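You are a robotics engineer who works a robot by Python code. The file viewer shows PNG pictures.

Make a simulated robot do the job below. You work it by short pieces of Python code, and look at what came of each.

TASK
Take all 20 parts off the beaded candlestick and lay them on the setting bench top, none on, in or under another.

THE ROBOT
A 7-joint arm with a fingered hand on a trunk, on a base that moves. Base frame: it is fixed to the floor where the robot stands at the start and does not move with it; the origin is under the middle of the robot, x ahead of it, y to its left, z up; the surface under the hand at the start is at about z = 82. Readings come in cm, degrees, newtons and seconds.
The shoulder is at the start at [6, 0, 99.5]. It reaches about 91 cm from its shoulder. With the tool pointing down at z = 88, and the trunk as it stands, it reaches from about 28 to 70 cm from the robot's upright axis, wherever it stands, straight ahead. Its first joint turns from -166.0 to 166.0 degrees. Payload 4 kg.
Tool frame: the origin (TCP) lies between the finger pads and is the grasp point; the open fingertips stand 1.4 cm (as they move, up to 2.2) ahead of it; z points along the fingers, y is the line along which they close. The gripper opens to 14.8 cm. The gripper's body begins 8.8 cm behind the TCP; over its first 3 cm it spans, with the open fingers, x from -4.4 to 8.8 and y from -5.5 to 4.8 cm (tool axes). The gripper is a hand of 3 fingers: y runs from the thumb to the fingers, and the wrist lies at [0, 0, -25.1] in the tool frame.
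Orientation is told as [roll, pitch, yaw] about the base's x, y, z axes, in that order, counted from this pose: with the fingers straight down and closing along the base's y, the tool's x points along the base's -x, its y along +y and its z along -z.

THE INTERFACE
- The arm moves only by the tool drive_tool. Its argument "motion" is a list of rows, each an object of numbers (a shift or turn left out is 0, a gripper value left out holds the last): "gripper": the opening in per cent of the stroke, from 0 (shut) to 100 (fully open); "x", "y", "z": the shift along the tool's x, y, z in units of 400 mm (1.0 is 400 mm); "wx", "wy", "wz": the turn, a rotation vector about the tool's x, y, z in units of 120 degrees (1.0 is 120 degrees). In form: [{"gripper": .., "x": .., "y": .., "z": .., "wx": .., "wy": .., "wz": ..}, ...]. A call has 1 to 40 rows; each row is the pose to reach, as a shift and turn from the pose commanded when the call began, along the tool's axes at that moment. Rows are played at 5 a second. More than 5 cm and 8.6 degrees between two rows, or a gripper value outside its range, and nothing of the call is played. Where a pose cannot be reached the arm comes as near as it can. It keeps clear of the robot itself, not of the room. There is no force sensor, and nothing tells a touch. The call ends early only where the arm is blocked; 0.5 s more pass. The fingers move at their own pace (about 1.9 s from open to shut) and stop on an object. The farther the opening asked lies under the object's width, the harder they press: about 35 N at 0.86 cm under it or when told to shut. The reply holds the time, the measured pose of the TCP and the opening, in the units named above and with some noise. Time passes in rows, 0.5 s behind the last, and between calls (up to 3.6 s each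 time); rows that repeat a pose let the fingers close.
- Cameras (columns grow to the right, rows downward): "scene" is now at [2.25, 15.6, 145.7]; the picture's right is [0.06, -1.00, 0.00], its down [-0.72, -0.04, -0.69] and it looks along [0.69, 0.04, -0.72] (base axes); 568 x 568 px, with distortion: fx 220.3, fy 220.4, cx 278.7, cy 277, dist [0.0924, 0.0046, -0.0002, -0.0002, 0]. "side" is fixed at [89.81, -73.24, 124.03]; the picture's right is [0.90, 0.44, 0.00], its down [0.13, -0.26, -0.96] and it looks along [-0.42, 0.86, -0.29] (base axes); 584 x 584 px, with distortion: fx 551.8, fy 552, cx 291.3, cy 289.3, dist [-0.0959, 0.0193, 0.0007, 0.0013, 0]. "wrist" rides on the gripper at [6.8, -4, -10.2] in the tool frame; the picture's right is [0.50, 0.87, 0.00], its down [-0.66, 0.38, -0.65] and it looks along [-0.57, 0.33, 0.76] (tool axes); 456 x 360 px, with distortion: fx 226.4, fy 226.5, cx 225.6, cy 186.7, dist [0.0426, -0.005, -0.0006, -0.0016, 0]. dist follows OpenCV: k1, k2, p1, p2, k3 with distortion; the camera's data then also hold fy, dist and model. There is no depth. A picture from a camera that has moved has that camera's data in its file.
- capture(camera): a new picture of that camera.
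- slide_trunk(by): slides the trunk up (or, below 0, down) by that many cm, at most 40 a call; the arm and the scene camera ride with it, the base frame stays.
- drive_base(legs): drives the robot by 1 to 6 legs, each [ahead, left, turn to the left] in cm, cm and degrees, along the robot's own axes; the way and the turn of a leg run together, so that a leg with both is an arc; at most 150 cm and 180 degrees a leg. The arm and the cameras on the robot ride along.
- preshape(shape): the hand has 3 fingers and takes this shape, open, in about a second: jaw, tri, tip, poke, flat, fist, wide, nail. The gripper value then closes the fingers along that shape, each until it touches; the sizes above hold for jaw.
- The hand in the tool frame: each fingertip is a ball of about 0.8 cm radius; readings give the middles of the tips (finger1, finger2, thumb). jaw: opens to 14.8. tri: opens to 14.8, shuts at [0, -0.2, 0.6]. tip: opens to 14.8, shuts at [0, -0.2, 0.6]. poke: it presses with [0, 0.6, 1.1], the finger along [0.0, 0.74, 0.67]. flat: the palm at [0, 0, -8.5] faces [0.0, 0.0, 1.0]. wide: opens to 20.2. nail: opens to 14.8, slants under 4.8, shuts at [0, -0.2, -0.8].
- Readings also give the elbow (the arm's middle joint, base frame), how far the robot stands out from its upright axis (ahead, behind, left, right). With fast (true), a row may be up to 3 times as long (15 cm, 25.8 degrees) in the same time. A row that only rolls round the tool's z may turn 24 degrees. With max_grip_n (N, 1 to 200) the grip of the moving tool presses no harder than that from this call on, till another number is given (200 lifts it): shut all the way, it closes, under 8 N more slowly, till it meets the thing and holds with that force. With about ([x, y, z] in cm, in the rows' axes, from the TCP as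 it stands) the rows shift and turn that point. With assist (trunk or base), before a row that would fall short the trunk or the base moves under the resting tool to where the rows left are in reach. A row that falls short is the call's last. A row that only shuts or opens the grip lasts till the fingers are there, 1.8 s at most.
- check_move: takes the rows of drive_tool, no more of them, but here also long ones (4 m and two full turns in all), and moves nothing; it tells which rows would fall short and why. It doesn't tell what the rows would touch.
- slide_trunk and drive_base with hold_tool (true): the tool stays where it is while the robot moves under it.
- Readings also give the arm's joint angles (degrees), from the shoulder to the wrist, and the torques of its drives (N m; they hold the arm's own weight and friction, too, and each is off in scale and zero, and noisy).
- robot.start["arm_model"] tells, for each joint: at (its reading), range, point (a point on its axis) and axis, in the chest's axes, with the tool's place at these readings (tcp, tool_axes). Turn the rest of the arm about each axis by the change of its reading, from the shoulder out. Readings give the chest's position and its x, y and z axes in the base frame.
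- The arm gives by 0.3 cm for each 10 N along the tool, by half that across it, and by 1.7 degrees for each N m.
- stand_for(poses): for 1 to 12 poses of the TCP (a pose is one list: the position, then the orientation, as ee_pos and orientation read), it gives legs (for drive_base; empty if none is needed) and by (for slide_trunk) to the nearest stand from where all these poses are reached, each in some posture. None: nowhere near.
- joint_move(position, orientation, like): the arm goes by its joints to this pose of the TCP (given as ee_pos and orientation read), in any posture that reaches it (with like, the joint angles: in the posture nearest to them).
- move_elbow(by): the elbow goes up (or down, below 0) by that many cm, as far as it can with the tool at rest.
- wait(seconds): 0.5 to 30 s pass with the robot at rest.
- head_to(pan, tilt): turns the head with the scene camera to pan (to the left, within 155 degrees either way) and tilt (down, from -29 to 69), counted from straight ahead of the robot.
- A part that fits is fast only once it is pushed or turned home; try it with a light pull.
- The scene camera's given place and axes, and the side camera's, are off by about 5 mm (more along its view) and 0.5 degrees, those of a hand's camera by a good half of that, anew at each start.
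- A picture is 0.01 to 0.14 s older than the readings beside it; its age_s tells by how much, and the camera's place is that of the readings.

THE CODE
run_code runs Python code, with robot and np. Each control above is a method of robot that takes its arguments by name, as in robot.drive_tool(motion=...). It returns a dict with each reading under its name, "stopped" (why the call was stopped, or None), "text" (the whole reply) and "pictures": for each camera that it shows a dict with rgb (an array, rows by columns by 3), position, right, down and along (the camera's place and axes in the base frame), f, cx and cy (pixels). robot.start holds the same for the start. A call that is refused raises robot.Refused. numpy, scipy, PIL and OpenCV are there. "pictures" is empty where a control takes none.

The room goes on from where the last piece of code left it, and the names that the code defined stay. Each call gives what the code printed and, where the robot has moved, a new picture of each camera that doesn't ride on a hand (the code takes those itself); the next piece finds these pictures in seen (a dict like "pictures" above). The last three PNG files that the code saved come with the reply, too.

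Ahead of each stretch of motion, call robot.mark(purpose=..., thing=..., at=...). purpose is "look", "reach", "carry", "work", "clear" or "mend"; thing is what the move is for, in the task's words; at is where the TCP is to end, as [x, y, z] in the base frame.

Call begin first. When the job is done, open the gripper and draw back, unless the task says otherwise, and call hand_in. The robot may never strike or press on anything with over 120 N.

Request:
begin()

```text
The code runs in /workdir/runs/start0.
time_s: 0.0
ee_pos: [38.88, -23.67, 116.78]
orientation: [-0.1, 0.0, 0.0]
gripper_width: 14.8
shape: jaw
fingertips: [[7.11, 4.05, 0.54], [-7.13, 4.1, 0.63], [0.04, -8.21, 0.57]]
joint angles: [27.4, 10.2, -10.4, 68.7, 1.8, 101.3, -127.3]
joint torques: [-0.53, -10.16, -1.13, -7.84, -0.18, 0.32, 0.08]
elbow: [14.01, -4.71, 132.18]
trunk travel left (down, up): [-43.0, 16.0]
robot x, y, heading: [0.21, -0.04, -0.2]
stands out: [47.1, 28.5, 33.3, 32.7]
chest position: [0.05, 0.01, 99.34]
chest axes: [[1.0, 0.0, 0.0], [0.0, 1.0, 0.0], [0.0, 0.0, 1.0]]
head pan, tilt: [3.5, 46.5]
at 0 s; pictures: scene, side
```

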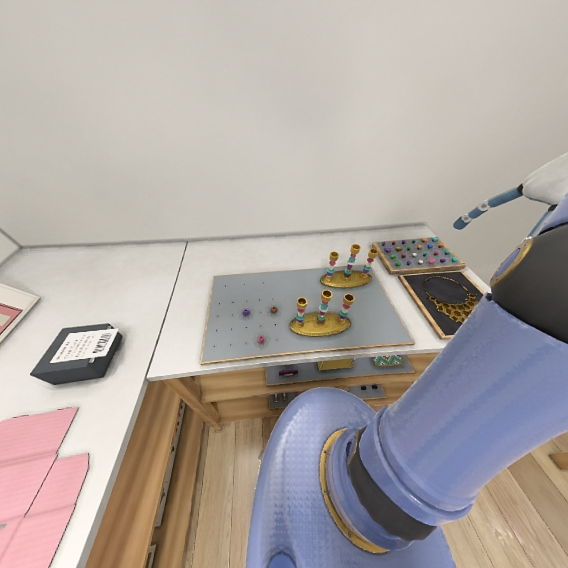

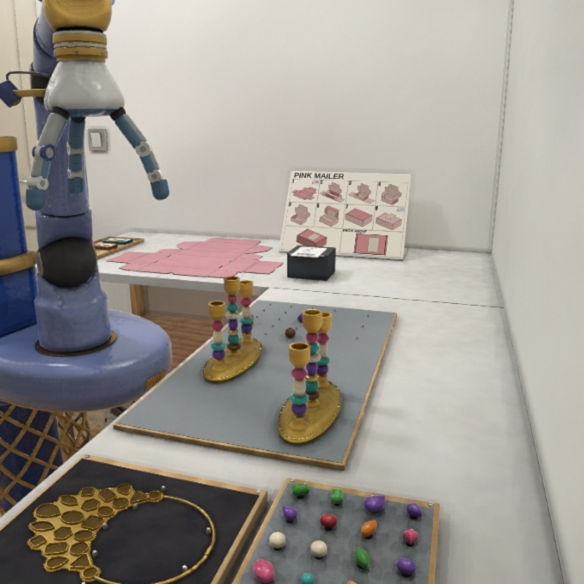

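```python
from PIL import Image
import cv2, json
print(robot.start.keys())
print(robot.start['text'] if 'text' in robot.start else '')
print(robot.start['arm_model'])
P=robot.start['pictures']
for k,v in P.items():
    print(k,{a:b for a,b in v.items() if a!='rgb'})
def crop(p,box,s,name):
    im=Image.fromarray(p['rgb'] if isinstance(p,dict) else p).crop(box)
    im=im.resize((int(im.width*s),int(im.height*s)),Image.LANCZOS); im.save(name)
crop(P['scene'],(190,220,430,380),5,'a.png')
crop(P['side'],(170,260,400,470),5,'b.png')
w=robot.capture(camera='wrist')
print(w.keys())
Image.fromarray(w['pictures']['wrist']['rgb']).resize((912,720),Image.LANCZOS).save('c.png')
```

```text
dict_keys(['stopped', 'text', 'time_s', 'ee_pos', 'orientation', 'gripper_width', 'shape', 'fingertips', 'joint angles', 'joint torques', 'elbow', 'trunk travel left (down, up)', 'robot x, y, heading', 'stands out', 'chest position', 'chest axes', 'head pan, tilt', 'pictures', 'arm_model'])
time_s: 0.0
ee_pos: [38.88, -23.67, 116.78]
orientation: [-0.1, 0.0, 0.0]
gripper_width: 14.8
shape: jaw
fingertips: [[7.11, 4.05, 0.54], [-7.13, 4.1, 0.63], [0.04, -8.21, 0.57]]
joint angles: [27.4, 10.2, -10.4, 68.7, 1.8, 101.3, -127.3]
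joint torques: [-0.53, -10.16, -1.13, -7.84, -0.18, 0.32, 0.08]
elbow: [14.01, -4.71, 132.18]
trunk travel left (down, up): [-43.0, 16.0]
robot x, y, heading: [0.21, -0.04, -0.2]
stands out: [47.1, 28.5, 33.3, 32.7]
chest position: [0.05, 0.01, 99.34]
chest axes: [[1.0, 0.0, 0.0], [0.0, 1.0, 0.0], [0.0, 0.0, 1.0]]
head pan, tilt: [3.5, 46.5]
{'at': [27.45, 10.15, -10.37, 68.73, 1.82, 101.27, -127.33], 'range': [[-164.0, 164.0], [-84.0, 118.0], [-147.0, 147.0], [2.0, 147.0], [-164.0, 164.0], [-115.0, 115.0], [-172.0, 172.0]], 'point': [[6.0, 0.0, -16.17], [6.0, 0.0, 0.02], [7.58, -0.82, 9.96], [14.1, -4.95, 32.52], [21.68, -10.57, 38.12], [38.83, -23.64, 42.42], [38.83, -23.64, 35.42]], 'axis': [[0.0, 0.0, -1.0], [0.4609, 0.8874, 0.0], [0.1564, -0.0813, 0.9843], [0.6106, 0.7913, -0.0317], [0.7802, -0.5942, 0.1955], [0.606, 0.7955, -0.0006], [-0.0002, -0.0006, -1.0]], 'slides': [False, False, False, False, False, False, False], 'tcp': [38.83, -23.65, 17.35], 'tool_axes': [[-1.0, -0.0005, 0.0002], [-0.0005, 1.0, -0.0005], [-0.0002, -0.0006, -1.0]]}
scene {'position': array([  2.25,  15.6 , 145.7 ]), 'right': array([ 0.0605, -0.9982,  0.    ]), 'down': array([-0.7237, -0.0439, -0.6887]), 'along': array([ 0.6875,  0.0417, -0.725 ]), 'f': 220.3, 'cx': 278.7, 'cy': 277.0, 'fy': 220.4, 'dist': array([ 0.0924,  0.0046, -0.0002, -0.0002,  0.    ]), 'model': 'radial', 'age_s': 0.032}
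wrist {'position': array([ 31.96, -27.73, 127.11]), 'right': array([-0.501 ,  0.8654, -0.0022]), 'down': array([0.6544, 0.3805, 0.6534]), 'along': array([ 0.5664,  0.3259, -0.757 ]), 'f': 226.4, 'cx': 225.6, 'cy': 186.7, 'fy': 226.5, 'dist': array([ 0.0426, -0.005 , -0.0006, -0.0016,  0.    ]), 'model': 'radial', 'age_s': 0.049}
side {'position': array([ 89.81, -73.24, 124.03]), 'right': array([0.8992, 0.4375, 0.    ]), 'down': array([ 0.1279, -0.2628, -0.9563]), 'along': array([-0.4184,  0.86  , -0.2922]), 'f': 551.8, 'cx': 291.3, 'cy': 289.3, 'fy': 552.0, 'dist': array([-0.0959,  0.0193,  0.0007,  0.0013,  0.    ]), 'model': 'radial', 'age_s': 0.024}
dict_keys(['stopped', 'text', 'taken', 'pictures'])
at 0 s; pictures: a.png, b.png, c.png
```

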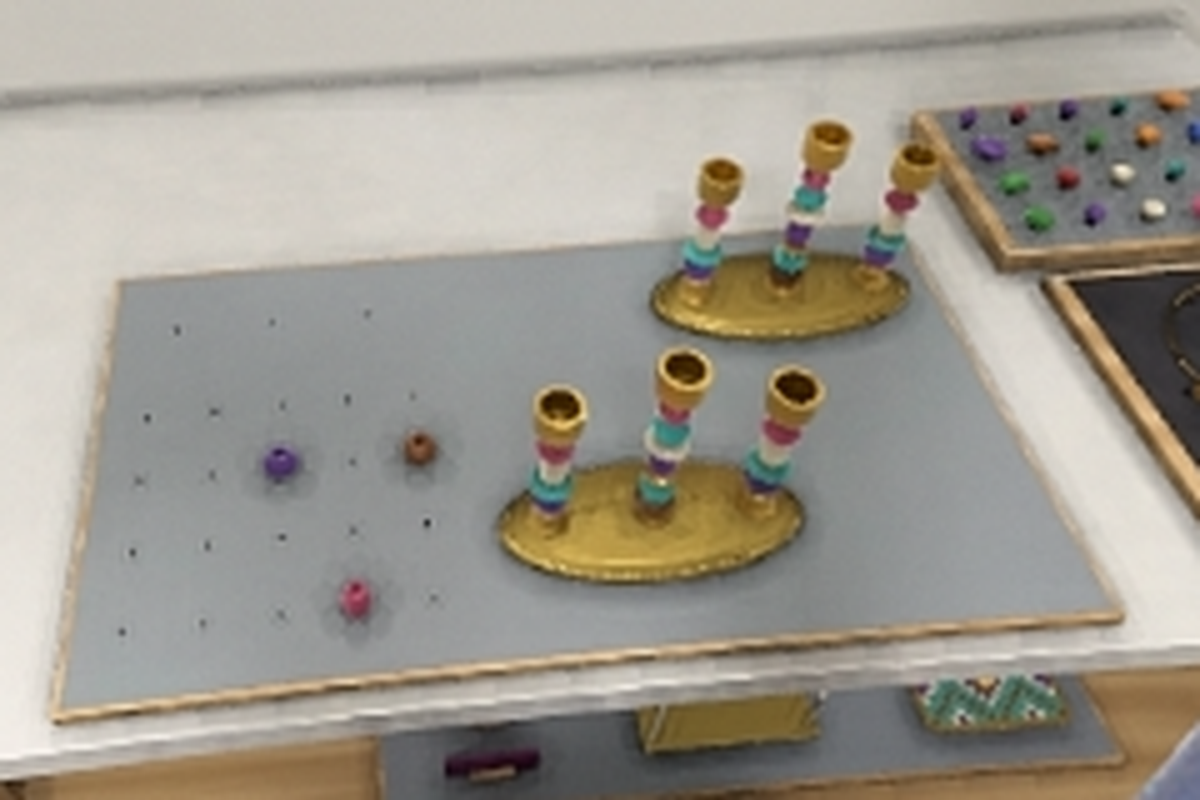

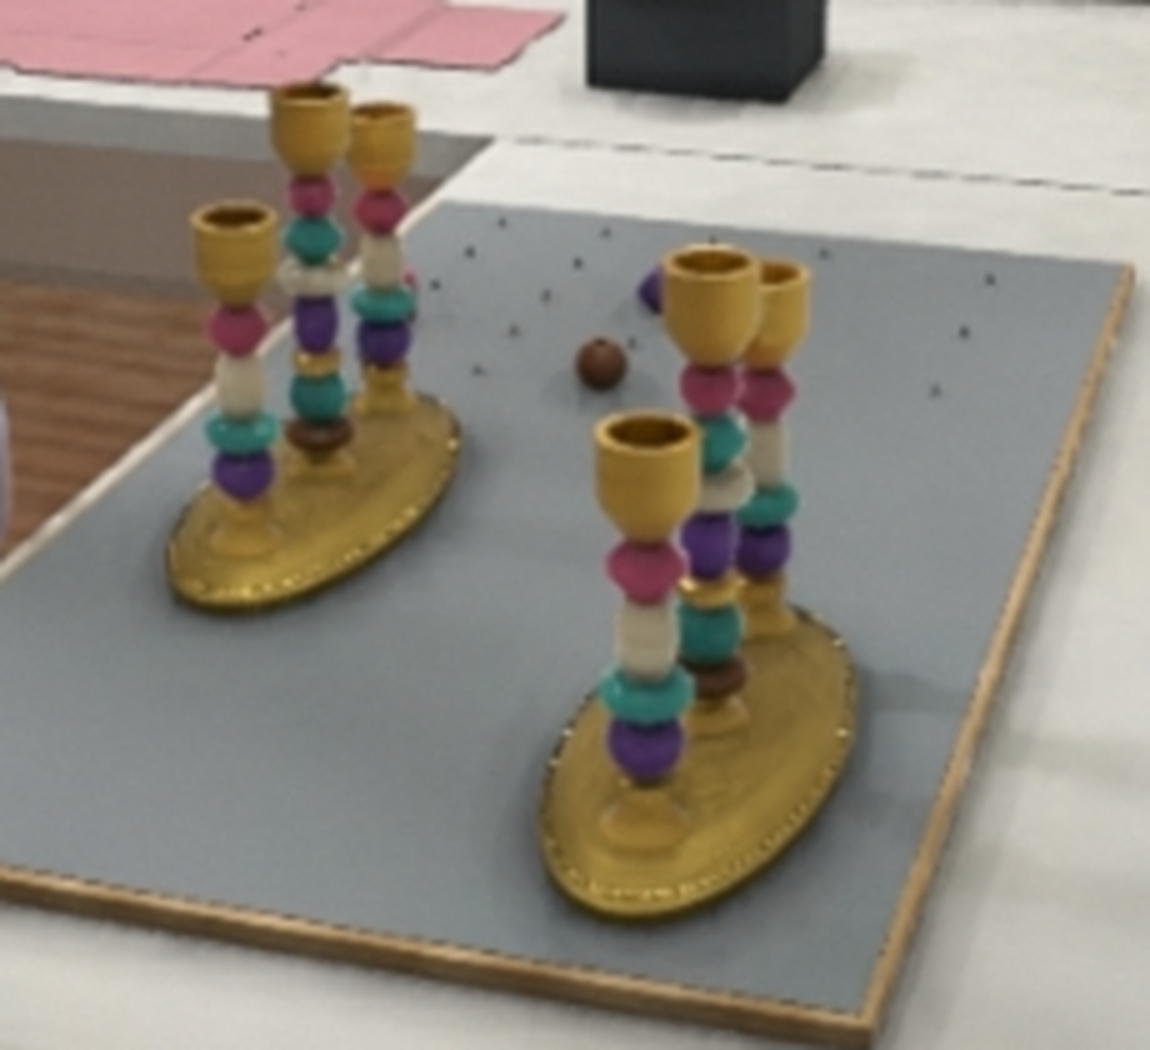

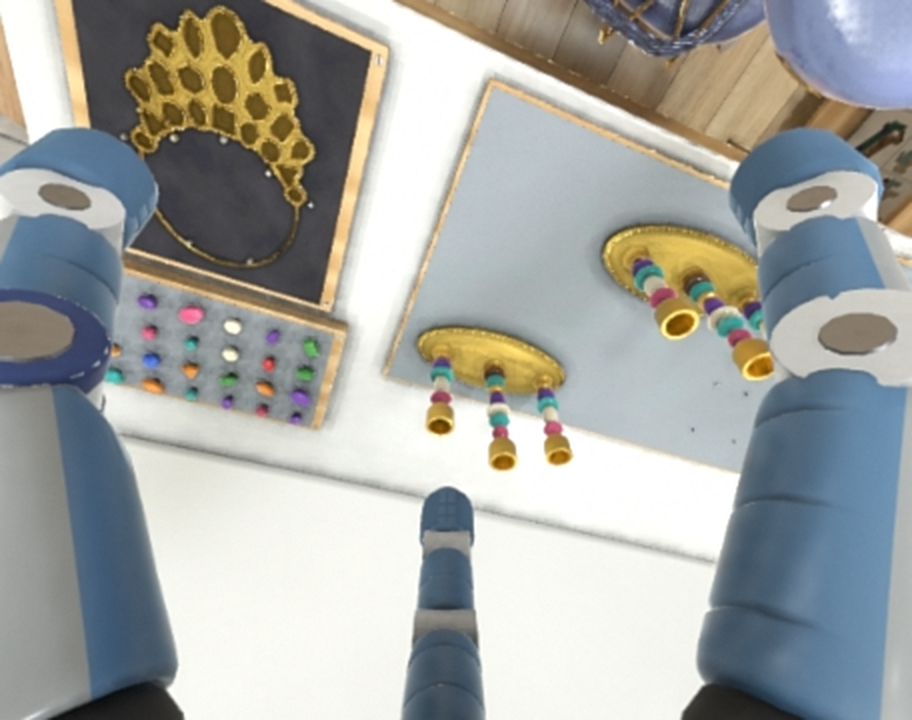

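```python
def cap(cam,n=1):
    ims=[];
    for i in range(n):
        p=robot.capture(camera=cam)['pictures'][cam]; ims.append(p['rgb'].astype(float))
    p=dict(p); p['rgb']=np.clip(np.mean(ims,0)+.5,0,255).astype(np.uint8); return p
def Kd(p): return np.array([[p['f'],0,p['cx']],[0,p['fy'],p['cy']],[0,0,1.]]),np.array(p['dist'],float)
def Rc(p): return np.array([p['right'],p['down'],p['along']],float)
def ray(p,u,v):
    K,d=Kd(p); x=cv2.undistortPointsIter(np.array([[[u,v]]],float),K,d,None,None,(3,100,1e-9))[0,0]
    r=Rc(p).T@np.array([x[0],x[1],1.]); return np.array(p['position'],float),r/np.linalg.norm(r)
def proj(p,X):
    X=np.atleast_2d(np.array(X,float)); K,d=Kd(p)
    Y=(X-p['position'])@Rc(p).T
    return cv2.projectPoints(Y,np.zeros(3),np.zeros(3),K,d)[0][:,0]
def onz(p,u,v,z):
    o,r=ray(p,u,v); return o+r*(z-o[2])/r[2]
def tri(*obs):
    A=np.zeros((3,3));b=np.zeros(3);L=[]
    for p,u,v in obs:
        o,r=ray(p,u,v);M=np.eye(3)-np.outer(r,r);A+=M;b+=M@o;L.append((o,M))
    X=np.linalg.solve(A,b); return X,[round(float(np.linalg.norm(M@(X-o))),2) for o,M in L]
from PIL import ImageDraw
def zoom(p,box,s,name=None,pts=None,grid=10):
    im=Image.fromarray(p['rgb']).crop(box); im=im.resize((int(im.width*s),int(im.height*s)),Image.BICUBIC)
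    d=ImageDraw.Draw(im)
    if grid:
        for u in range((box[0]//grid+1)*grid,box[2],grid):
            x=(u-box[0]+.5)*s; d.line([x,0,x,8],fill=(255,0,0)); d.text((x+2,8),str(u),fill=(255,0,0))
        for v in range((box[1]//grid+1)*grid,box[3],grid):
            y=(v-box[1]+.5)*s; d.line([0,y,8,y],fill=(255,0,0)); d.text((10,y-5),str(v),fill=(255,0,0))
    if pts is not None:
        for u,v in pts:
            x=(u-box[0]+.5)*s;y=(v-box[1]+.5)*s; d.line([x-4,y,x+4,y],fill=(255,0,0)); d.line([x,y-4,x,y+4],fill=(255,0,0))
    if name: im.save(name)
    return im
np.set_printoptions(precision=2,suppress=True,linewidth=150)
S0=cap('scene',12);D0=cap('side',12);W0=cap('wrist',12)
zoom(D0,(195,270,275,390),9,'a.png')
zoom(S0,(280,280,365,345),13,'b.png')
zoom(W0,(290,100,400,200),10,'c.png')
print(W0['position'])
```

```text
[ 31.96 -27.73 127.11]
at 0 s; pictures: a.png, b.png, c.png
```

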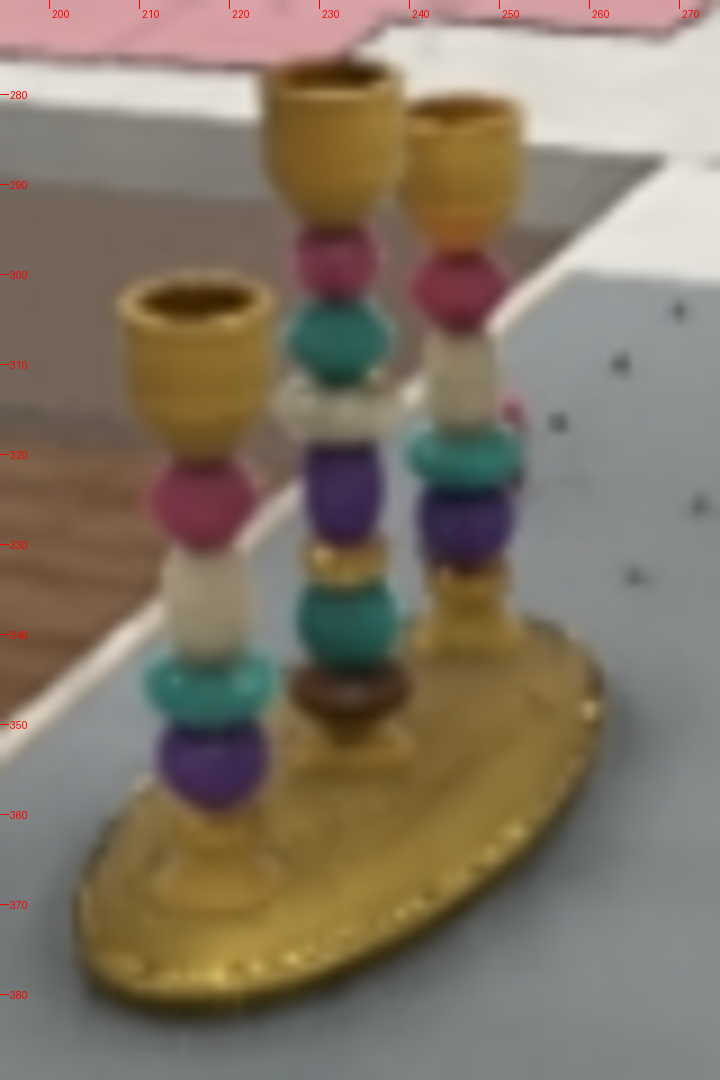

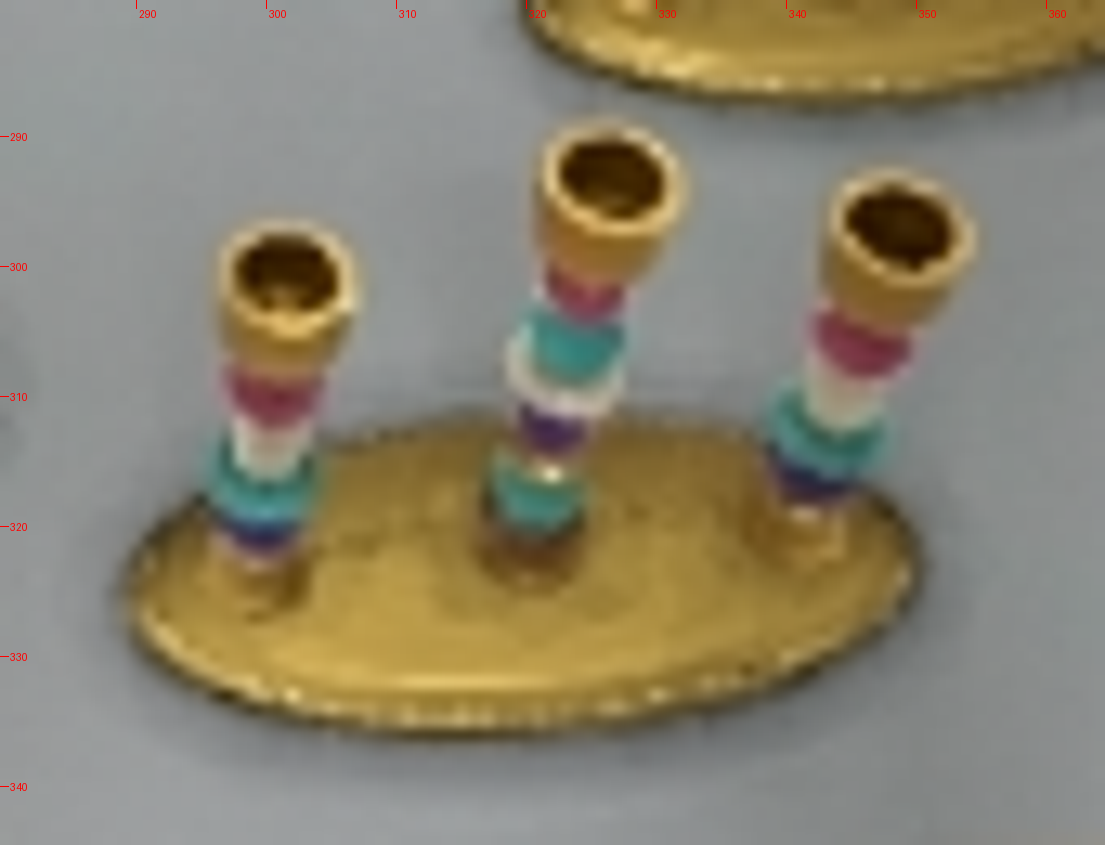

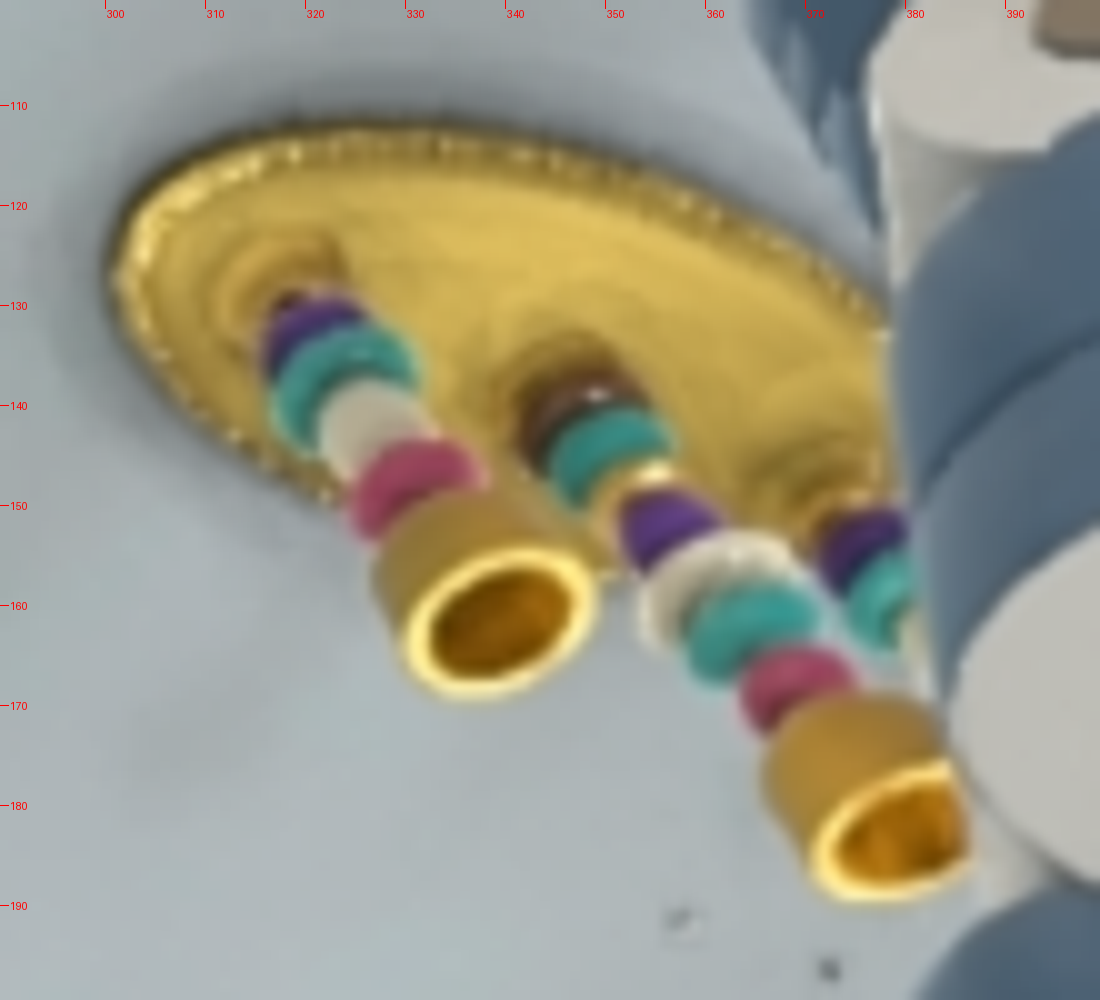

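```python
R_=tri((S0,348.8,297.0),(D0,216.3,302.8),(W0,339.7,161.8));print('R cup top',R_)
M_=tri((S0,326.5,293.2),(D0,231.6,277.8),(W0,380.0,182.3));print('M',M_)
L_=tri((S0,301.5,300.6),(D0,245.5,281.3));print('L',L_)
zoom(D0,(265,300,355,450),7,'a.png')
zoom(S0,(130,215,480,400),3.5,'b.png')
zoom(D0,(60,270,584,584),2.3,'c.png',grid=20)
```

```text
R cup top (array([41.53, -1.56, 96.3 ]), [0.77, 0.71, 0.64])
M (array([40.46,  4.98, 98.73]), [0.78, 0.7, 0.61])
L (array([39.94, 11.17, 96.05]), [0.61, 0.61])
at 0 s; pictures: a.png, b.png, c.png
```

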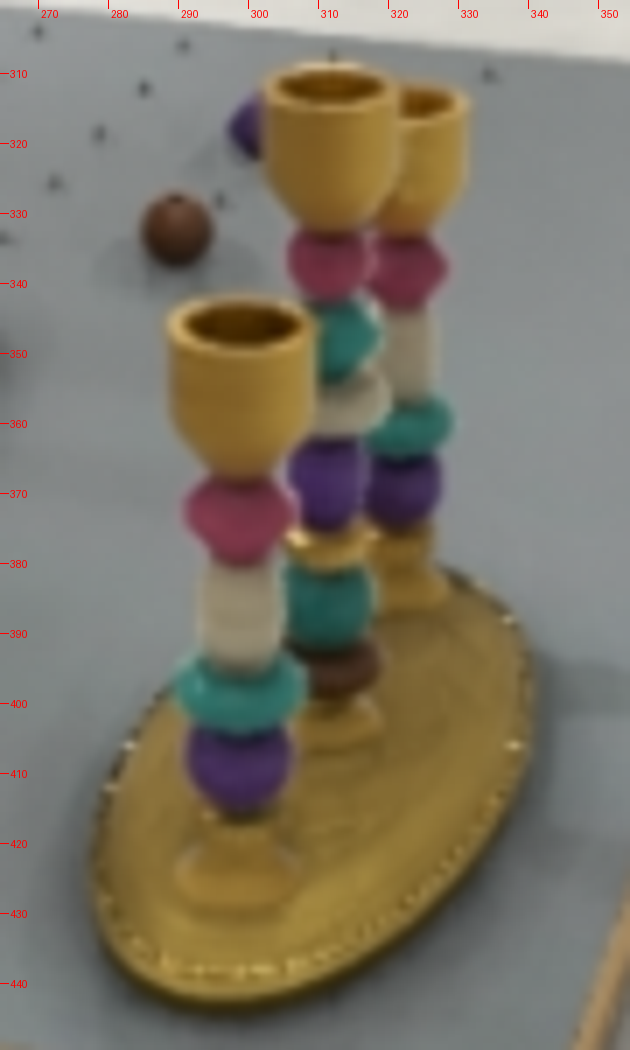

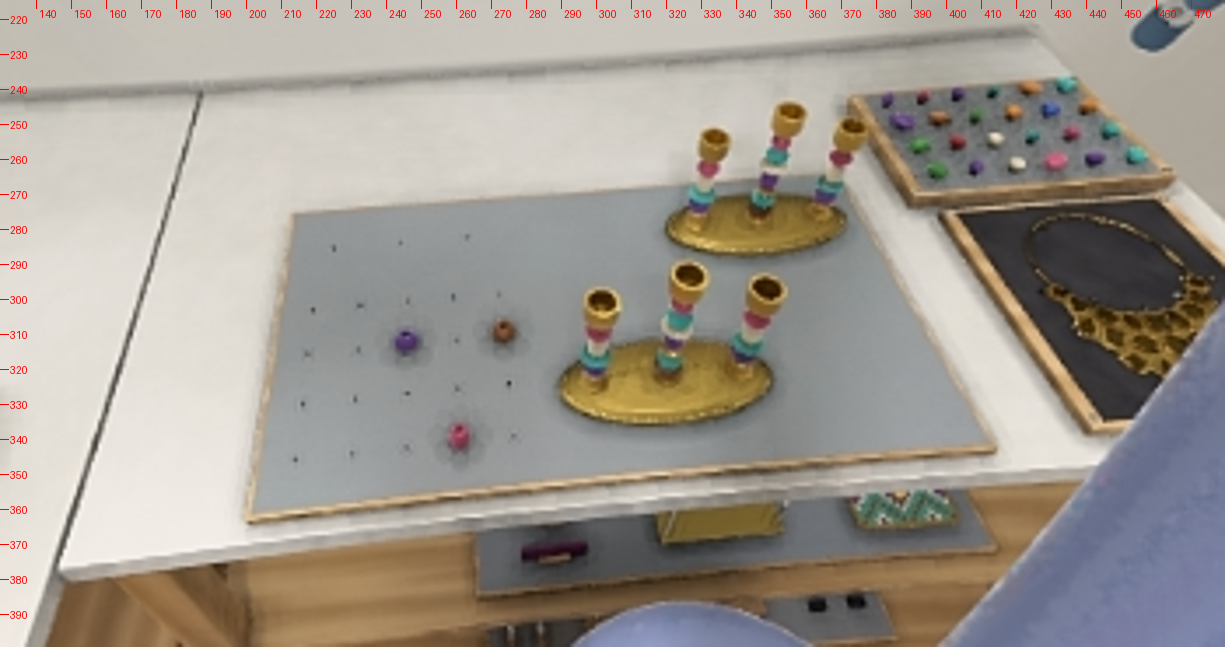

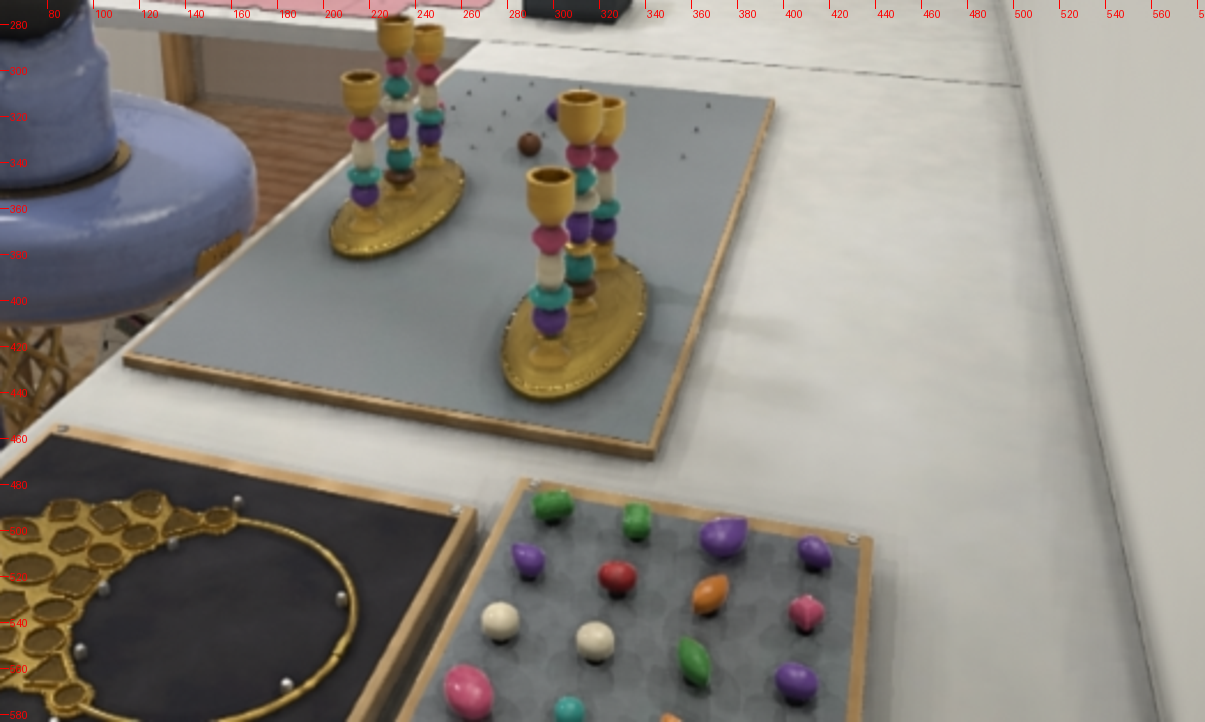

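```python
zoom(S0,(190,265,300,370),10,'a.png')
zoom(D0,(245,290,405,350),7.5,'b.png')
zoom(D0,(10,40,190,230),6,'c.png')
```

```text
at 0 s; pictures: a.png, b.png, c.png
```

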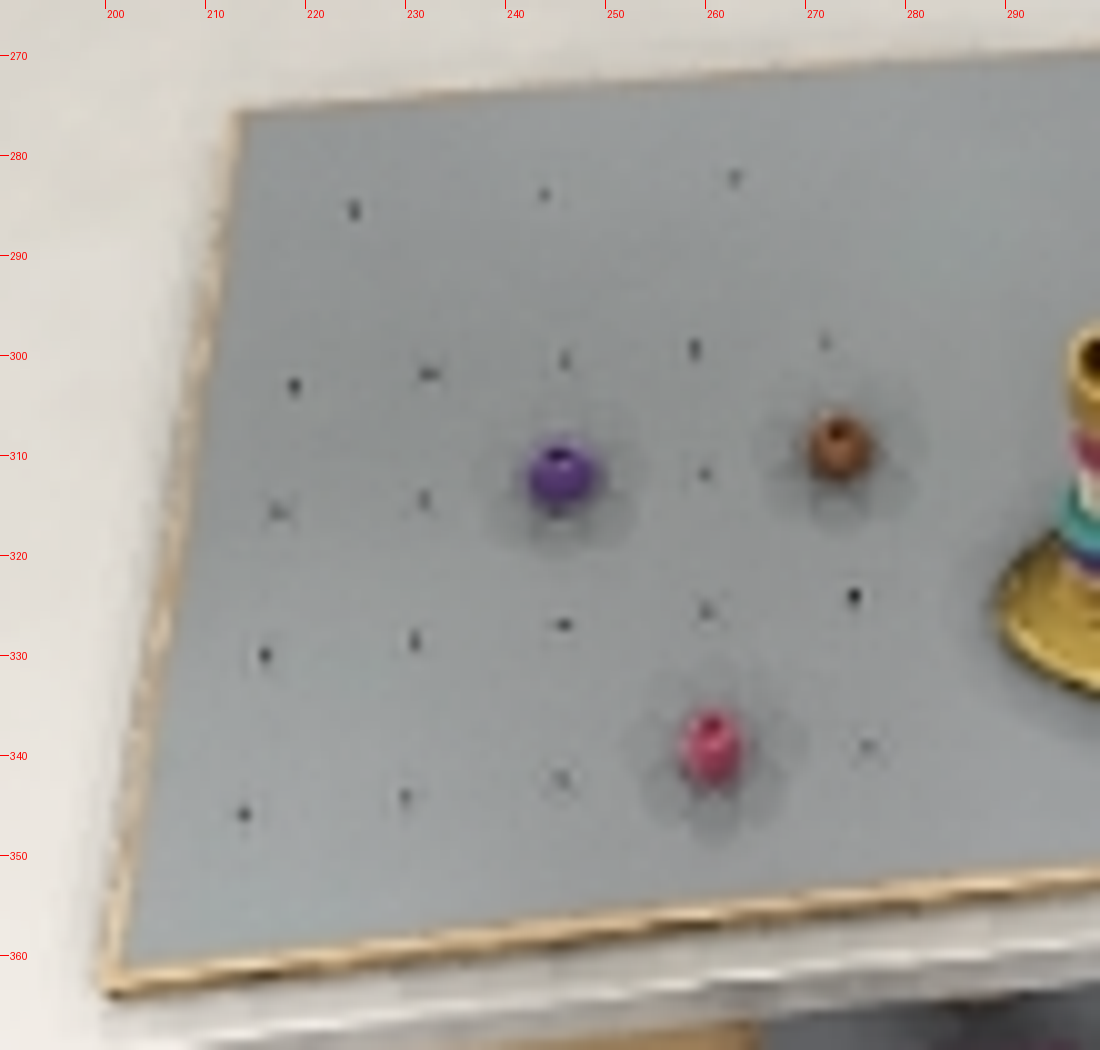

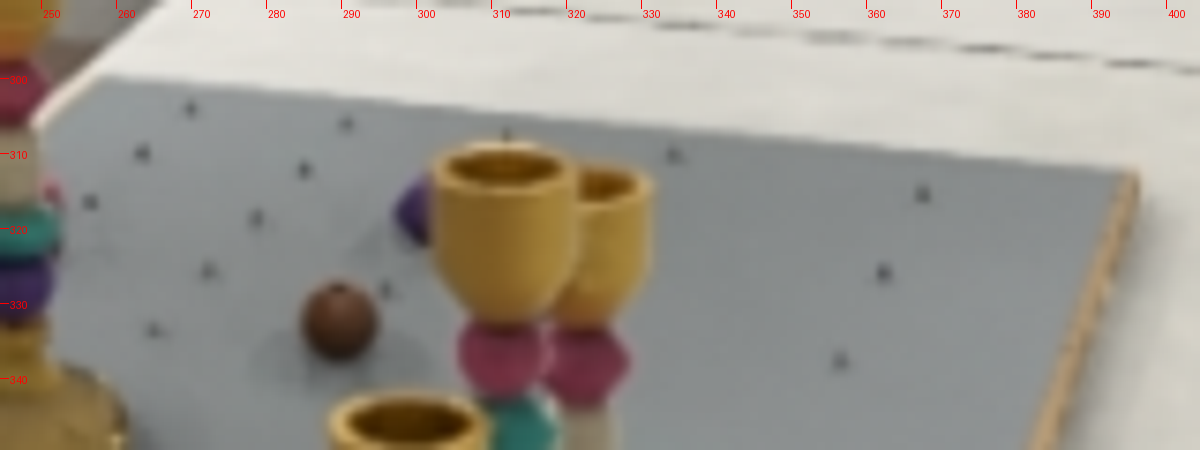

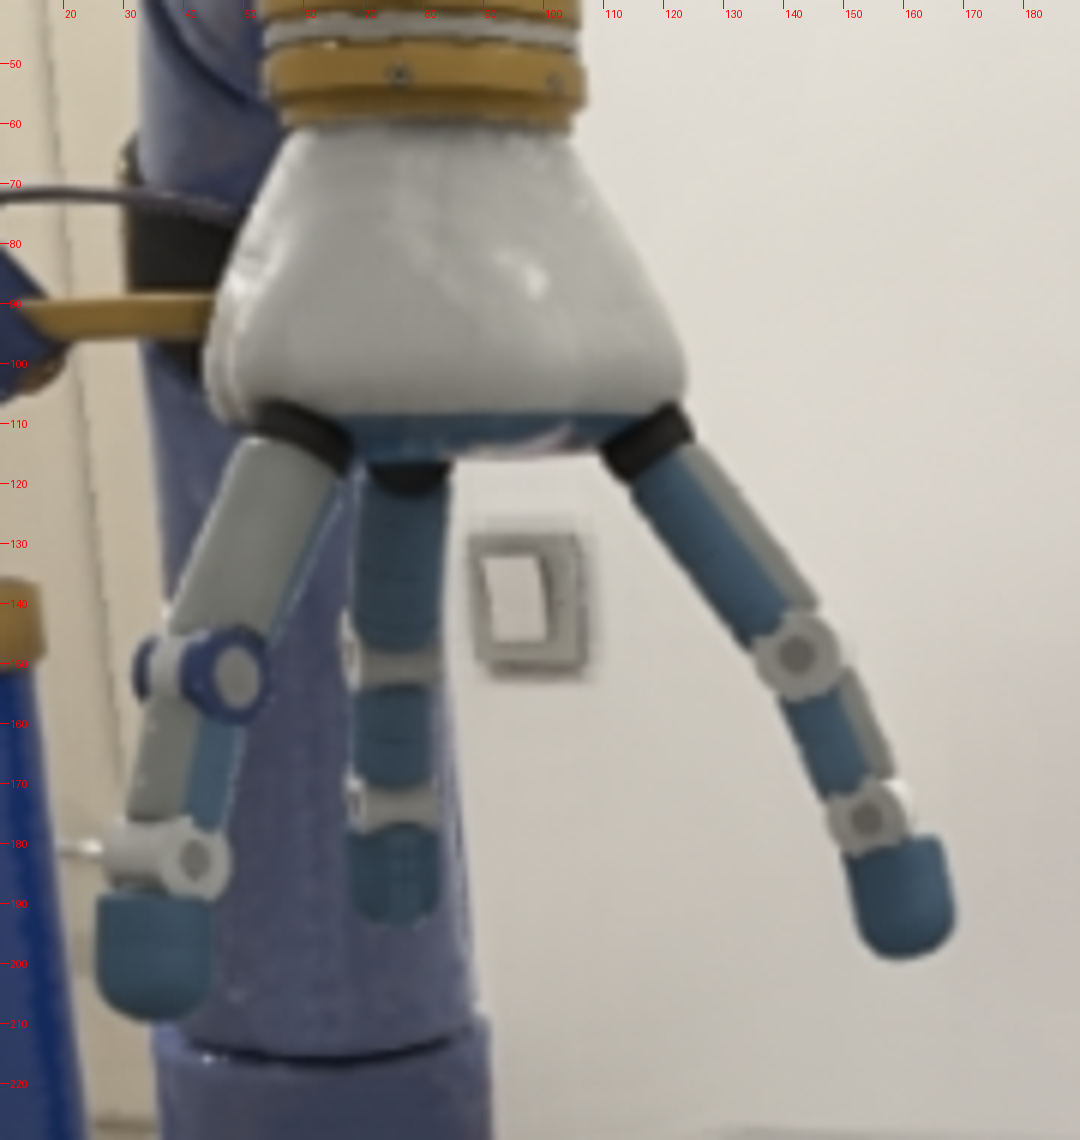

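```python
zoom(S0,(310,225,490,360),6.5,'a.png')
zoom(W0,(40,10,300,270),4.5,'b.png')
zoom(D0,(100,410,450,584),3.5,'c.png')
```

```text
at 0 s; pictures: a.png, b.png, c.png
```

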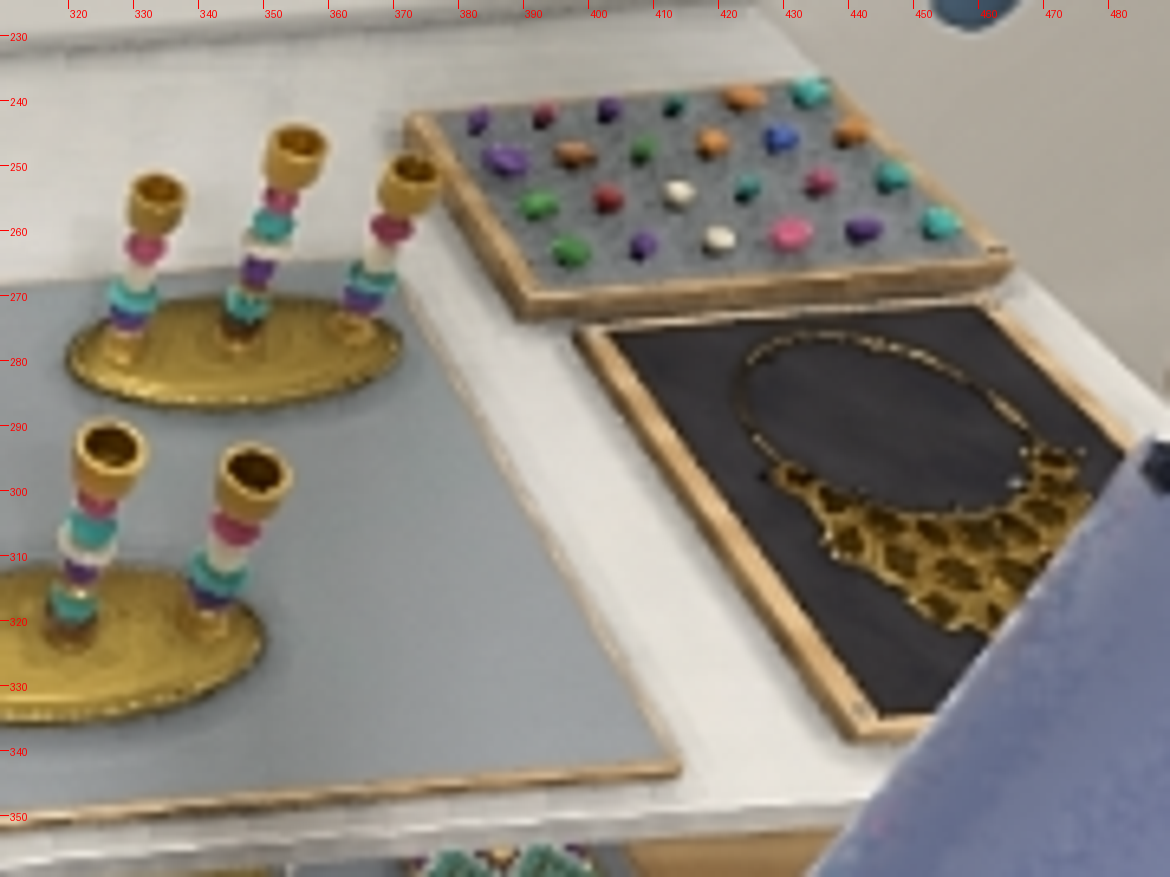

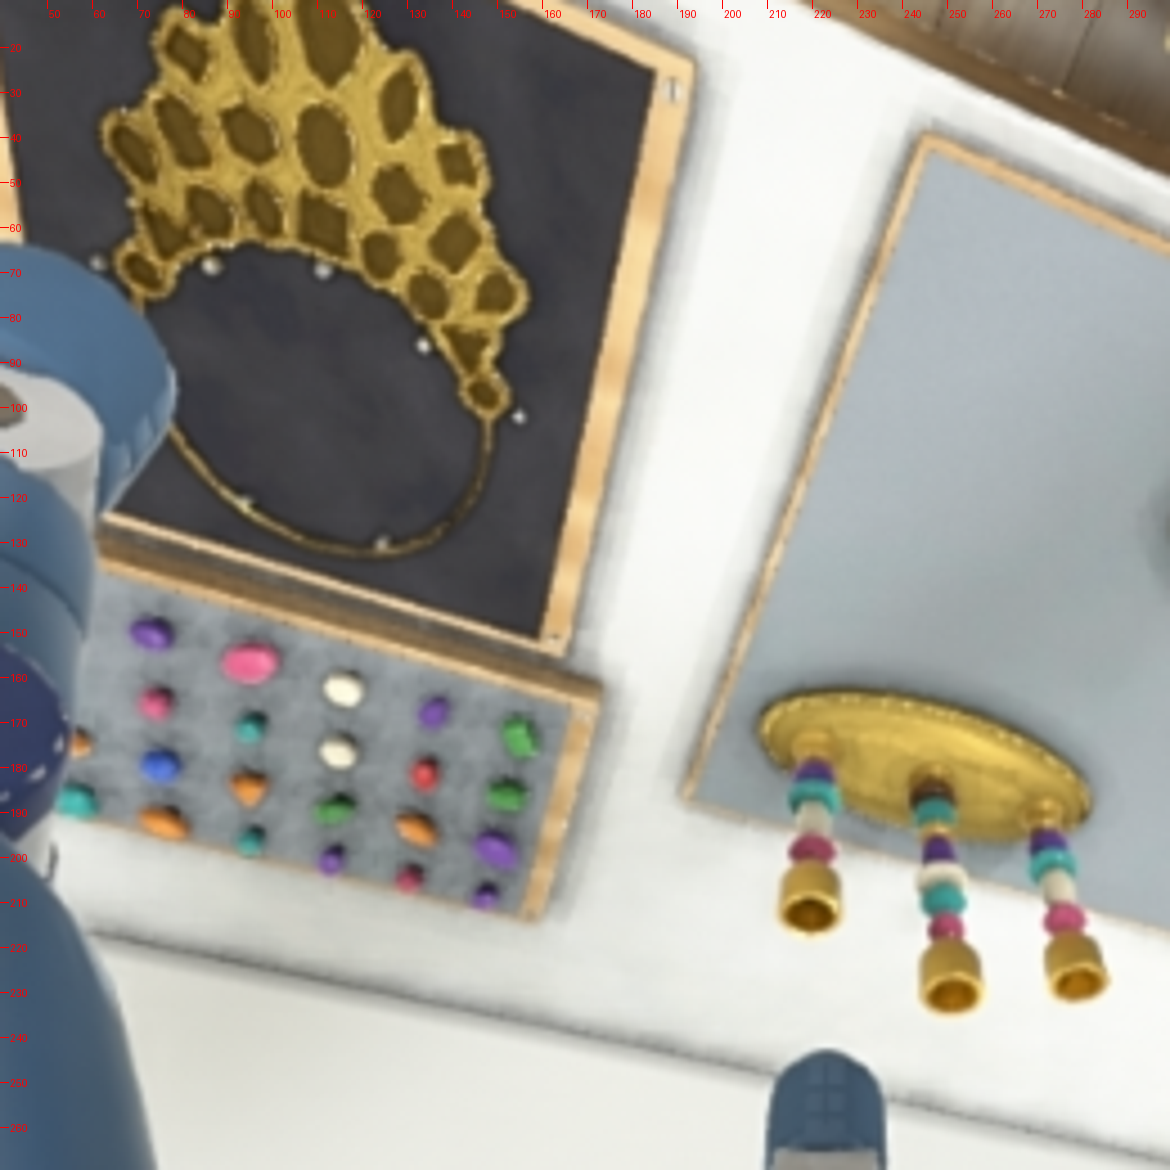

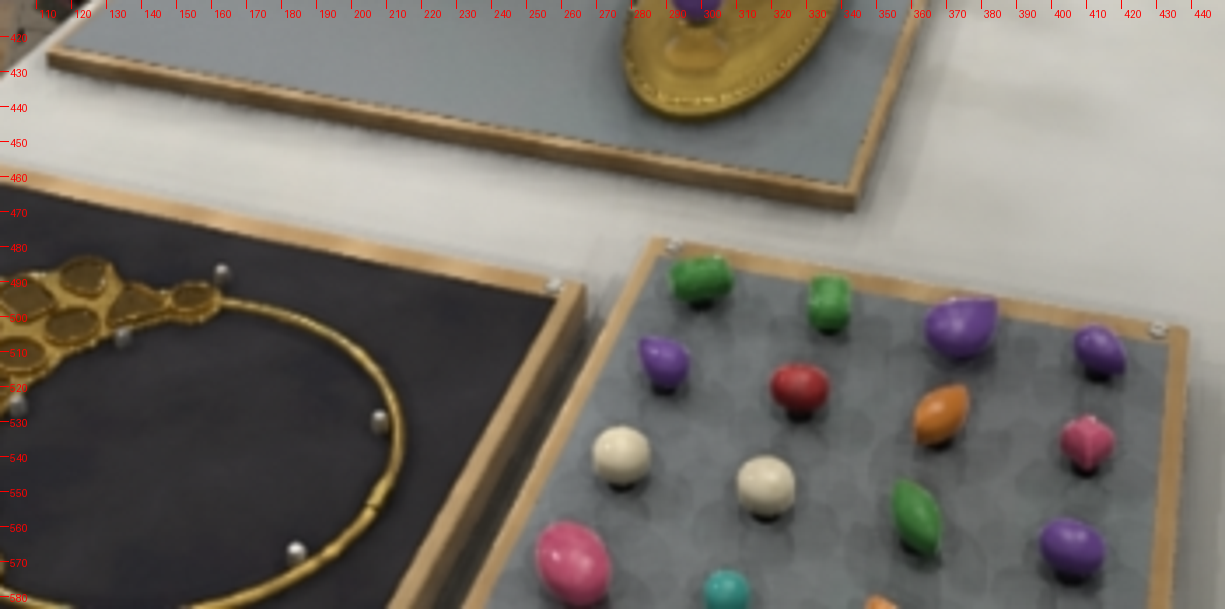

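```python
from scipy.spatial.transform import Rotation as Ro
from scipy.optimize import least_squares
def f_(box,s): return lambda x,y:(box[0]+x/s-.5,box[1]+y/s-.5)
sa=f_((190,265),10); db=f_((245,290),7.5); s2=f_((310,225),6.5); w2=f_((40,10),4.5); d2=f_((100,410),3.5)
views={'S0':('scene',S0),'D0':('side',D0),'W0':('wrist',W0)}
obs={}
def add(n,**k):
    obs.setdefault(n,{}).update(k)
add('cupR',S0=(348.8,297.0),D0=(216.3,302.8),W0=(339.5,161.5))
add('cupM',S0=(326.5,293.2),D0=(231.6,277.8))
add('cupL',S0=(301.5,300.6),D0=(245.5,281.3))
add('mcupR',S0=s2(414,169),D0=(298.8,345.6),W0=w2(811,913))
add('mcupM',S0=s2(297,141),D0=(311.6,311.7),W0=w2(952,995))
add('mcupL',S0=s2(157,188),D0=(324.0,313.9),W0=w2(1078,984))
add('p00',S0=sa(244,814),D0=db(191,108));add('p01',S0=sa(405,797),D0=db(142,153));add('p02',S0=sa(562,779),D0=db(91,202))
add('p10',S0=sa(265,655),D0=db(347,124));add('p11',S0=sa(415,641),D0=db(305,170));add('p12',S0=sa(564,625),D0=db(256,218));add('p13',S0=sa(707,611),D0=db(209,271));add('p14',S0=sa(854,596),D0=db(154,330))
add('p30',S0=sa(294,386),D0=db(675,155));add('p23',S0=sa(705,474),D0=db(386,290))
add('q0',S0=sa(354,210),D0=db(923,194));add('q1',S0=sa(545,194),D0=db(884,273));add('q2',S0=sa(735,178),D0=db(840,361))
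add('brown',S0=sa(839,448),D0=db(340,322))
add('matFL',S0=sa(233,111),D0=db(1139,171))
add('matNR',S0=s2(681,765),D0=d2(48,53),W0=w2(922,132))
add('matFR',D0=d2(856,193),W0=w2(684,798))
add('w1',S0=s2(719,239),D0=d2(622,455),W0=w2(343,690));add('w2',S0=s2(679,192),D0=d2(766,486),W0=w2(338,752))
add('red',S0=s2(608,198),D0=d2(800,387),W0=w2(425,774));add('pink',S0=s2(791,234),D0=d2(573,561),W0=w2(250,663))
add('g1',S0=s2(571,252),D0=d2(701,280),W0=w2(520,738));add('pu',S0=s2(480,120),D0=d2(1099,350),W0=w2(486,895))
add('pin1',D0=d2(222,272),W0=w2(519,416));add('pin2',D0=d2(379,419),W0=w2(382,543));add('scr',D0=d2(553,286),W0=w2(555,640))
known={'th':([38.85,-31.88,116.2],{'D0':(35,201.5)}),'f1':([31.77,-19.6,116.2],{'D0':(75,187)}),'f2':([46.0,-19.57,116.17],{'D0':(160,191.5)})}
CAL={'scene':np.zeros(6),'side':np.zeros(6),'wrist':np.zeros(6)}
def corr(p,d):
    R=Rc(p); q=dict(p); q['position']=np.array(p['position'])+R.T@d[:3]
    R2=(R.T@Ro.from_rotvec(np.radians(d[3:])).as_matrix()).T
    q['right'],q['down'],q['along']=R2; return q
PTS={}
def BA(verbose=True):
    names=[n for n in obs if len(obs[n])>=2]
    wv=[v for v in views if views[v][0]=='wrist']
    X0=[PTS[n] if n in PTS else tri(*[(views[v][1],*uv) for v,uv in obs[n].items()])[0] for n in names]
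    x0=np.r_[CAL['scene'],CAL['side'],CAL['wrist'],np.zeros(6*len(wv)),np.ravel(X0)]
    n0=18+6*len(wv)
    def cams(x):
        c={'scene':x[:6],'side':x[6:12],'wrist':x[12:18]};o={}
        for v,(k,p) in views.items():
            d=c[k].copy()
            if k=='wrist': i=wv.index(v); d=d+x[18+6*i:24+6*i]
            o[v]=corr(p,d)
        return o
    byv={v:[(i,obs[n][v]) for i,n in enumerate(names) if v in obs[n]] for v in views}
    def res(x):
        C=cams(x);X=x[n0:].reshape(-1,3);r=[]
        for v,l in byv.items():
            if l: r.append(((proj(C[v],X[[i for i,_ in l]])-np.array([uv for _,uv in l]))/.4).ravel())
        for n,(Xk,o) in known.items():
            for v,uv in o.items(): r.append((proj(C[v],Xk)[0]-uv)/1.2)
        r+= [x[:6]/np.array([.4,.4,.7,.4,.4,.4]),x[6:12]/np.array([.4,.4,.7,.4,.4,.4]),x[12:18]/np.array([.25,.25,.35,.25,.25,.25])]
        r.append(x[18:n0]/np.tile([.05,.05,.05,.08,.08,.08],len(wv)))
        return np.concatenate(r)
    s=least_squares(res,x0,loss='soft_l1',f_scale=2.)
    x=s.x;CAL['scene'],CAL['side'],CAL['wrist']=x[:6],x[6:12],x[12:18]
    C=cams(x)
    for i,n in enumerate(names):
        PTS[n]=x[n0+3*i:n0+3*i+3]
        if verbose: print(n,PTS[n],{v:np.round(proj(C[v],PTS[n])[0]-uv,1).tolist() for v,uv in obs[n].items()})
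    print(CAL,s.cost); return C
C=BA()
for n,(Xk,o) in known.items(): print(n,proj(C['D0'],Xk),o)
```

```text
cupR [41.42 -1.29 95.92] {'S0': [-0.2, -0.1], 'D0': [-0.0, -0.1], 'W0': [-0.1, -0.1]}
cupM [40.39  5.24 98.37] {'S0': [-0.1, -0.2], 'D0': [-0.1, 0.1]}
cupL [39.3  11.75 95.93] {'S0': [-0.1, -0.1], 'D0': [-0.1, 0.0]}
mcupR [ 61.46 -12.2   96.09] {'S0': [0.2, 0.3], 'D0': [0.1, -0.0], 'W0': [0.0, 0.1]}
mcupM [60.43 -5.71 98.62] {'S0': [0.5, 0.1], 'D0': [0.3, -0.1], 'W0': [0.2, -0.2]}
mcupL [59.54  0.95 96.03] {'S0': [-0.1, 0.0], 'D0': [-0.1, 0.0], 'W0': [-0.1, 0.1]}
p00 [31.03 36.67 82.93] {'S0': [0.0, 0.0], 'D0': [0.0, -0.0]}
p01 [31.76 32.08 82.95] {'S0': [0.0, 0.0], 'D0': [0.0, -0.0]}
p02 [32.54 27.53 82.95] {'S0': [0.0, 0.1], 'D0': [0.1, -0.0]}
p10 [36.15 37.43 82.91] {'S0': [0.0, 0.1], 'D0': [0.0, -0.0]}
p11 [36.9  32.94 82.9 ] {'S0': [-0.0, -0.0], 'D0': [-0.0, 0.0]}
p12 [37.62 28.33 82.98] {'S0': [0.1, 0.1], 'D0': [0.1, -0.0]}
p13 [38.39 23.9  82.95] {'S0': [0.0, 0.1], 'D0': [0.0, -0.0]}
p14 [39.17 19.25 82.94] {'S0': [0.1, 0.2], 'D0': [0.1, -0.1]}
p30 [46.43 39.21 82.85] {'S0': [-0.0, -0.1], 'D0': [-0.0, 0.0]}
p23 [43.56 24.63 82.96] {'S0': [-0.0, -0.1], 'D0': [-0.0, 0.0]}
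q0 [54.45 39.01 82.87] {'S0': [-0.0, -0.1], 'D0': [-0.0, 0.0]}
q1 [55.59 32.1  82.89] {'S0': [0.0, 0.0], 'D0': [0.0, -0.0]}
q2 [56.75 25.1  82.95] {'S0': [0.0, 0.0], 'D0': [0.0, -0.0]}
brown [44.32 20.17 83.71] {'S0': [0.0, 0.0], 'D0': [0.0, -0.0]}
matFL [59.44 44.91 82.5 ] {'S0': [0.0, 0.0], 'D0': [0.0, -0.0]}
matNR [ 36.36 -21.82  82.75] {'S0': [-0.1, 0.2], 'D0': [-0.4, 0.0], 'W0': [0.0, 0.4]}
matFR [ 69.68 -16.21  82.73] {'D0': [-0.2, 0.2], 'W0': [0.1, 0.5]}
w1 [ 69.41 -34.11  85.08] {'S0': [-0.2, -0.1], 'D0': [-0.0, -0.0], 'W0': [-0.1, -0.1]}
w2 [ 73.52 -33.44  85.05] {'S0': [0.1, 0.0], 'D0': [0.0, 0.0], 'W0': [0.1, 0.0]}
red [ 72.81 -29.24  85.03] {'S0': [0.1, 0.0], 'D0': [0.0, 0.0], 'W0': [0.1, 0.0]}
pink [ 70.05 -38.19  85.06] {'S0': [-0.2, -0.1], 'D0': [-0.1, 0.0], 'W0': [-0.0, 0.0]}
g1 [ 68.   -25.8   84.95] {'S0': [0.1, -0.1], 'D0': [0.1, -0.1], 'W0': [-0.0, -0.4]}
pu [ 80.37 -23.72  84.89] {'S0': [-0.0, 0.0], 'D0': [-0.0, 0.0], 'W0': [0.0, 0.1]}
pin1 [ 52.86 -31.09  83.73] {'D0': [-0.0, 0.0], 'W0': [0.0, 0.0]}
pin2 [ 61.49 -34.61  83.71] {'D0': [0.1, -0.0], 'W0': [-0.1, -0.2]}
scr [ 62.76 -26.2   83.25] {'D0': [0.1, -0.1], 'W0': [-0.1, -0.3]}
{'scene': array([ 0.03,  0.57,  0.5 , -0.54, -0.22, -0.01]), 'side': array([ 0.17, -0.04,  0.21,  0.23,  0.05,  0.1 ]), 'wrist': array([-0.  , -0.15,  0.82, -0.06, -0.13,  0.11])} 12.772364311976794
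th [[ 36.18 201.9 ]] {'D0': (35, 201.5)}
f1 [[ 75.16 187.4 ]] {'D0': (75, 187)}
f2 [[158.7  191.92]] {'D0': (160, 191.5)}
at 0 s; pictures: none, as the robot has not moved
```

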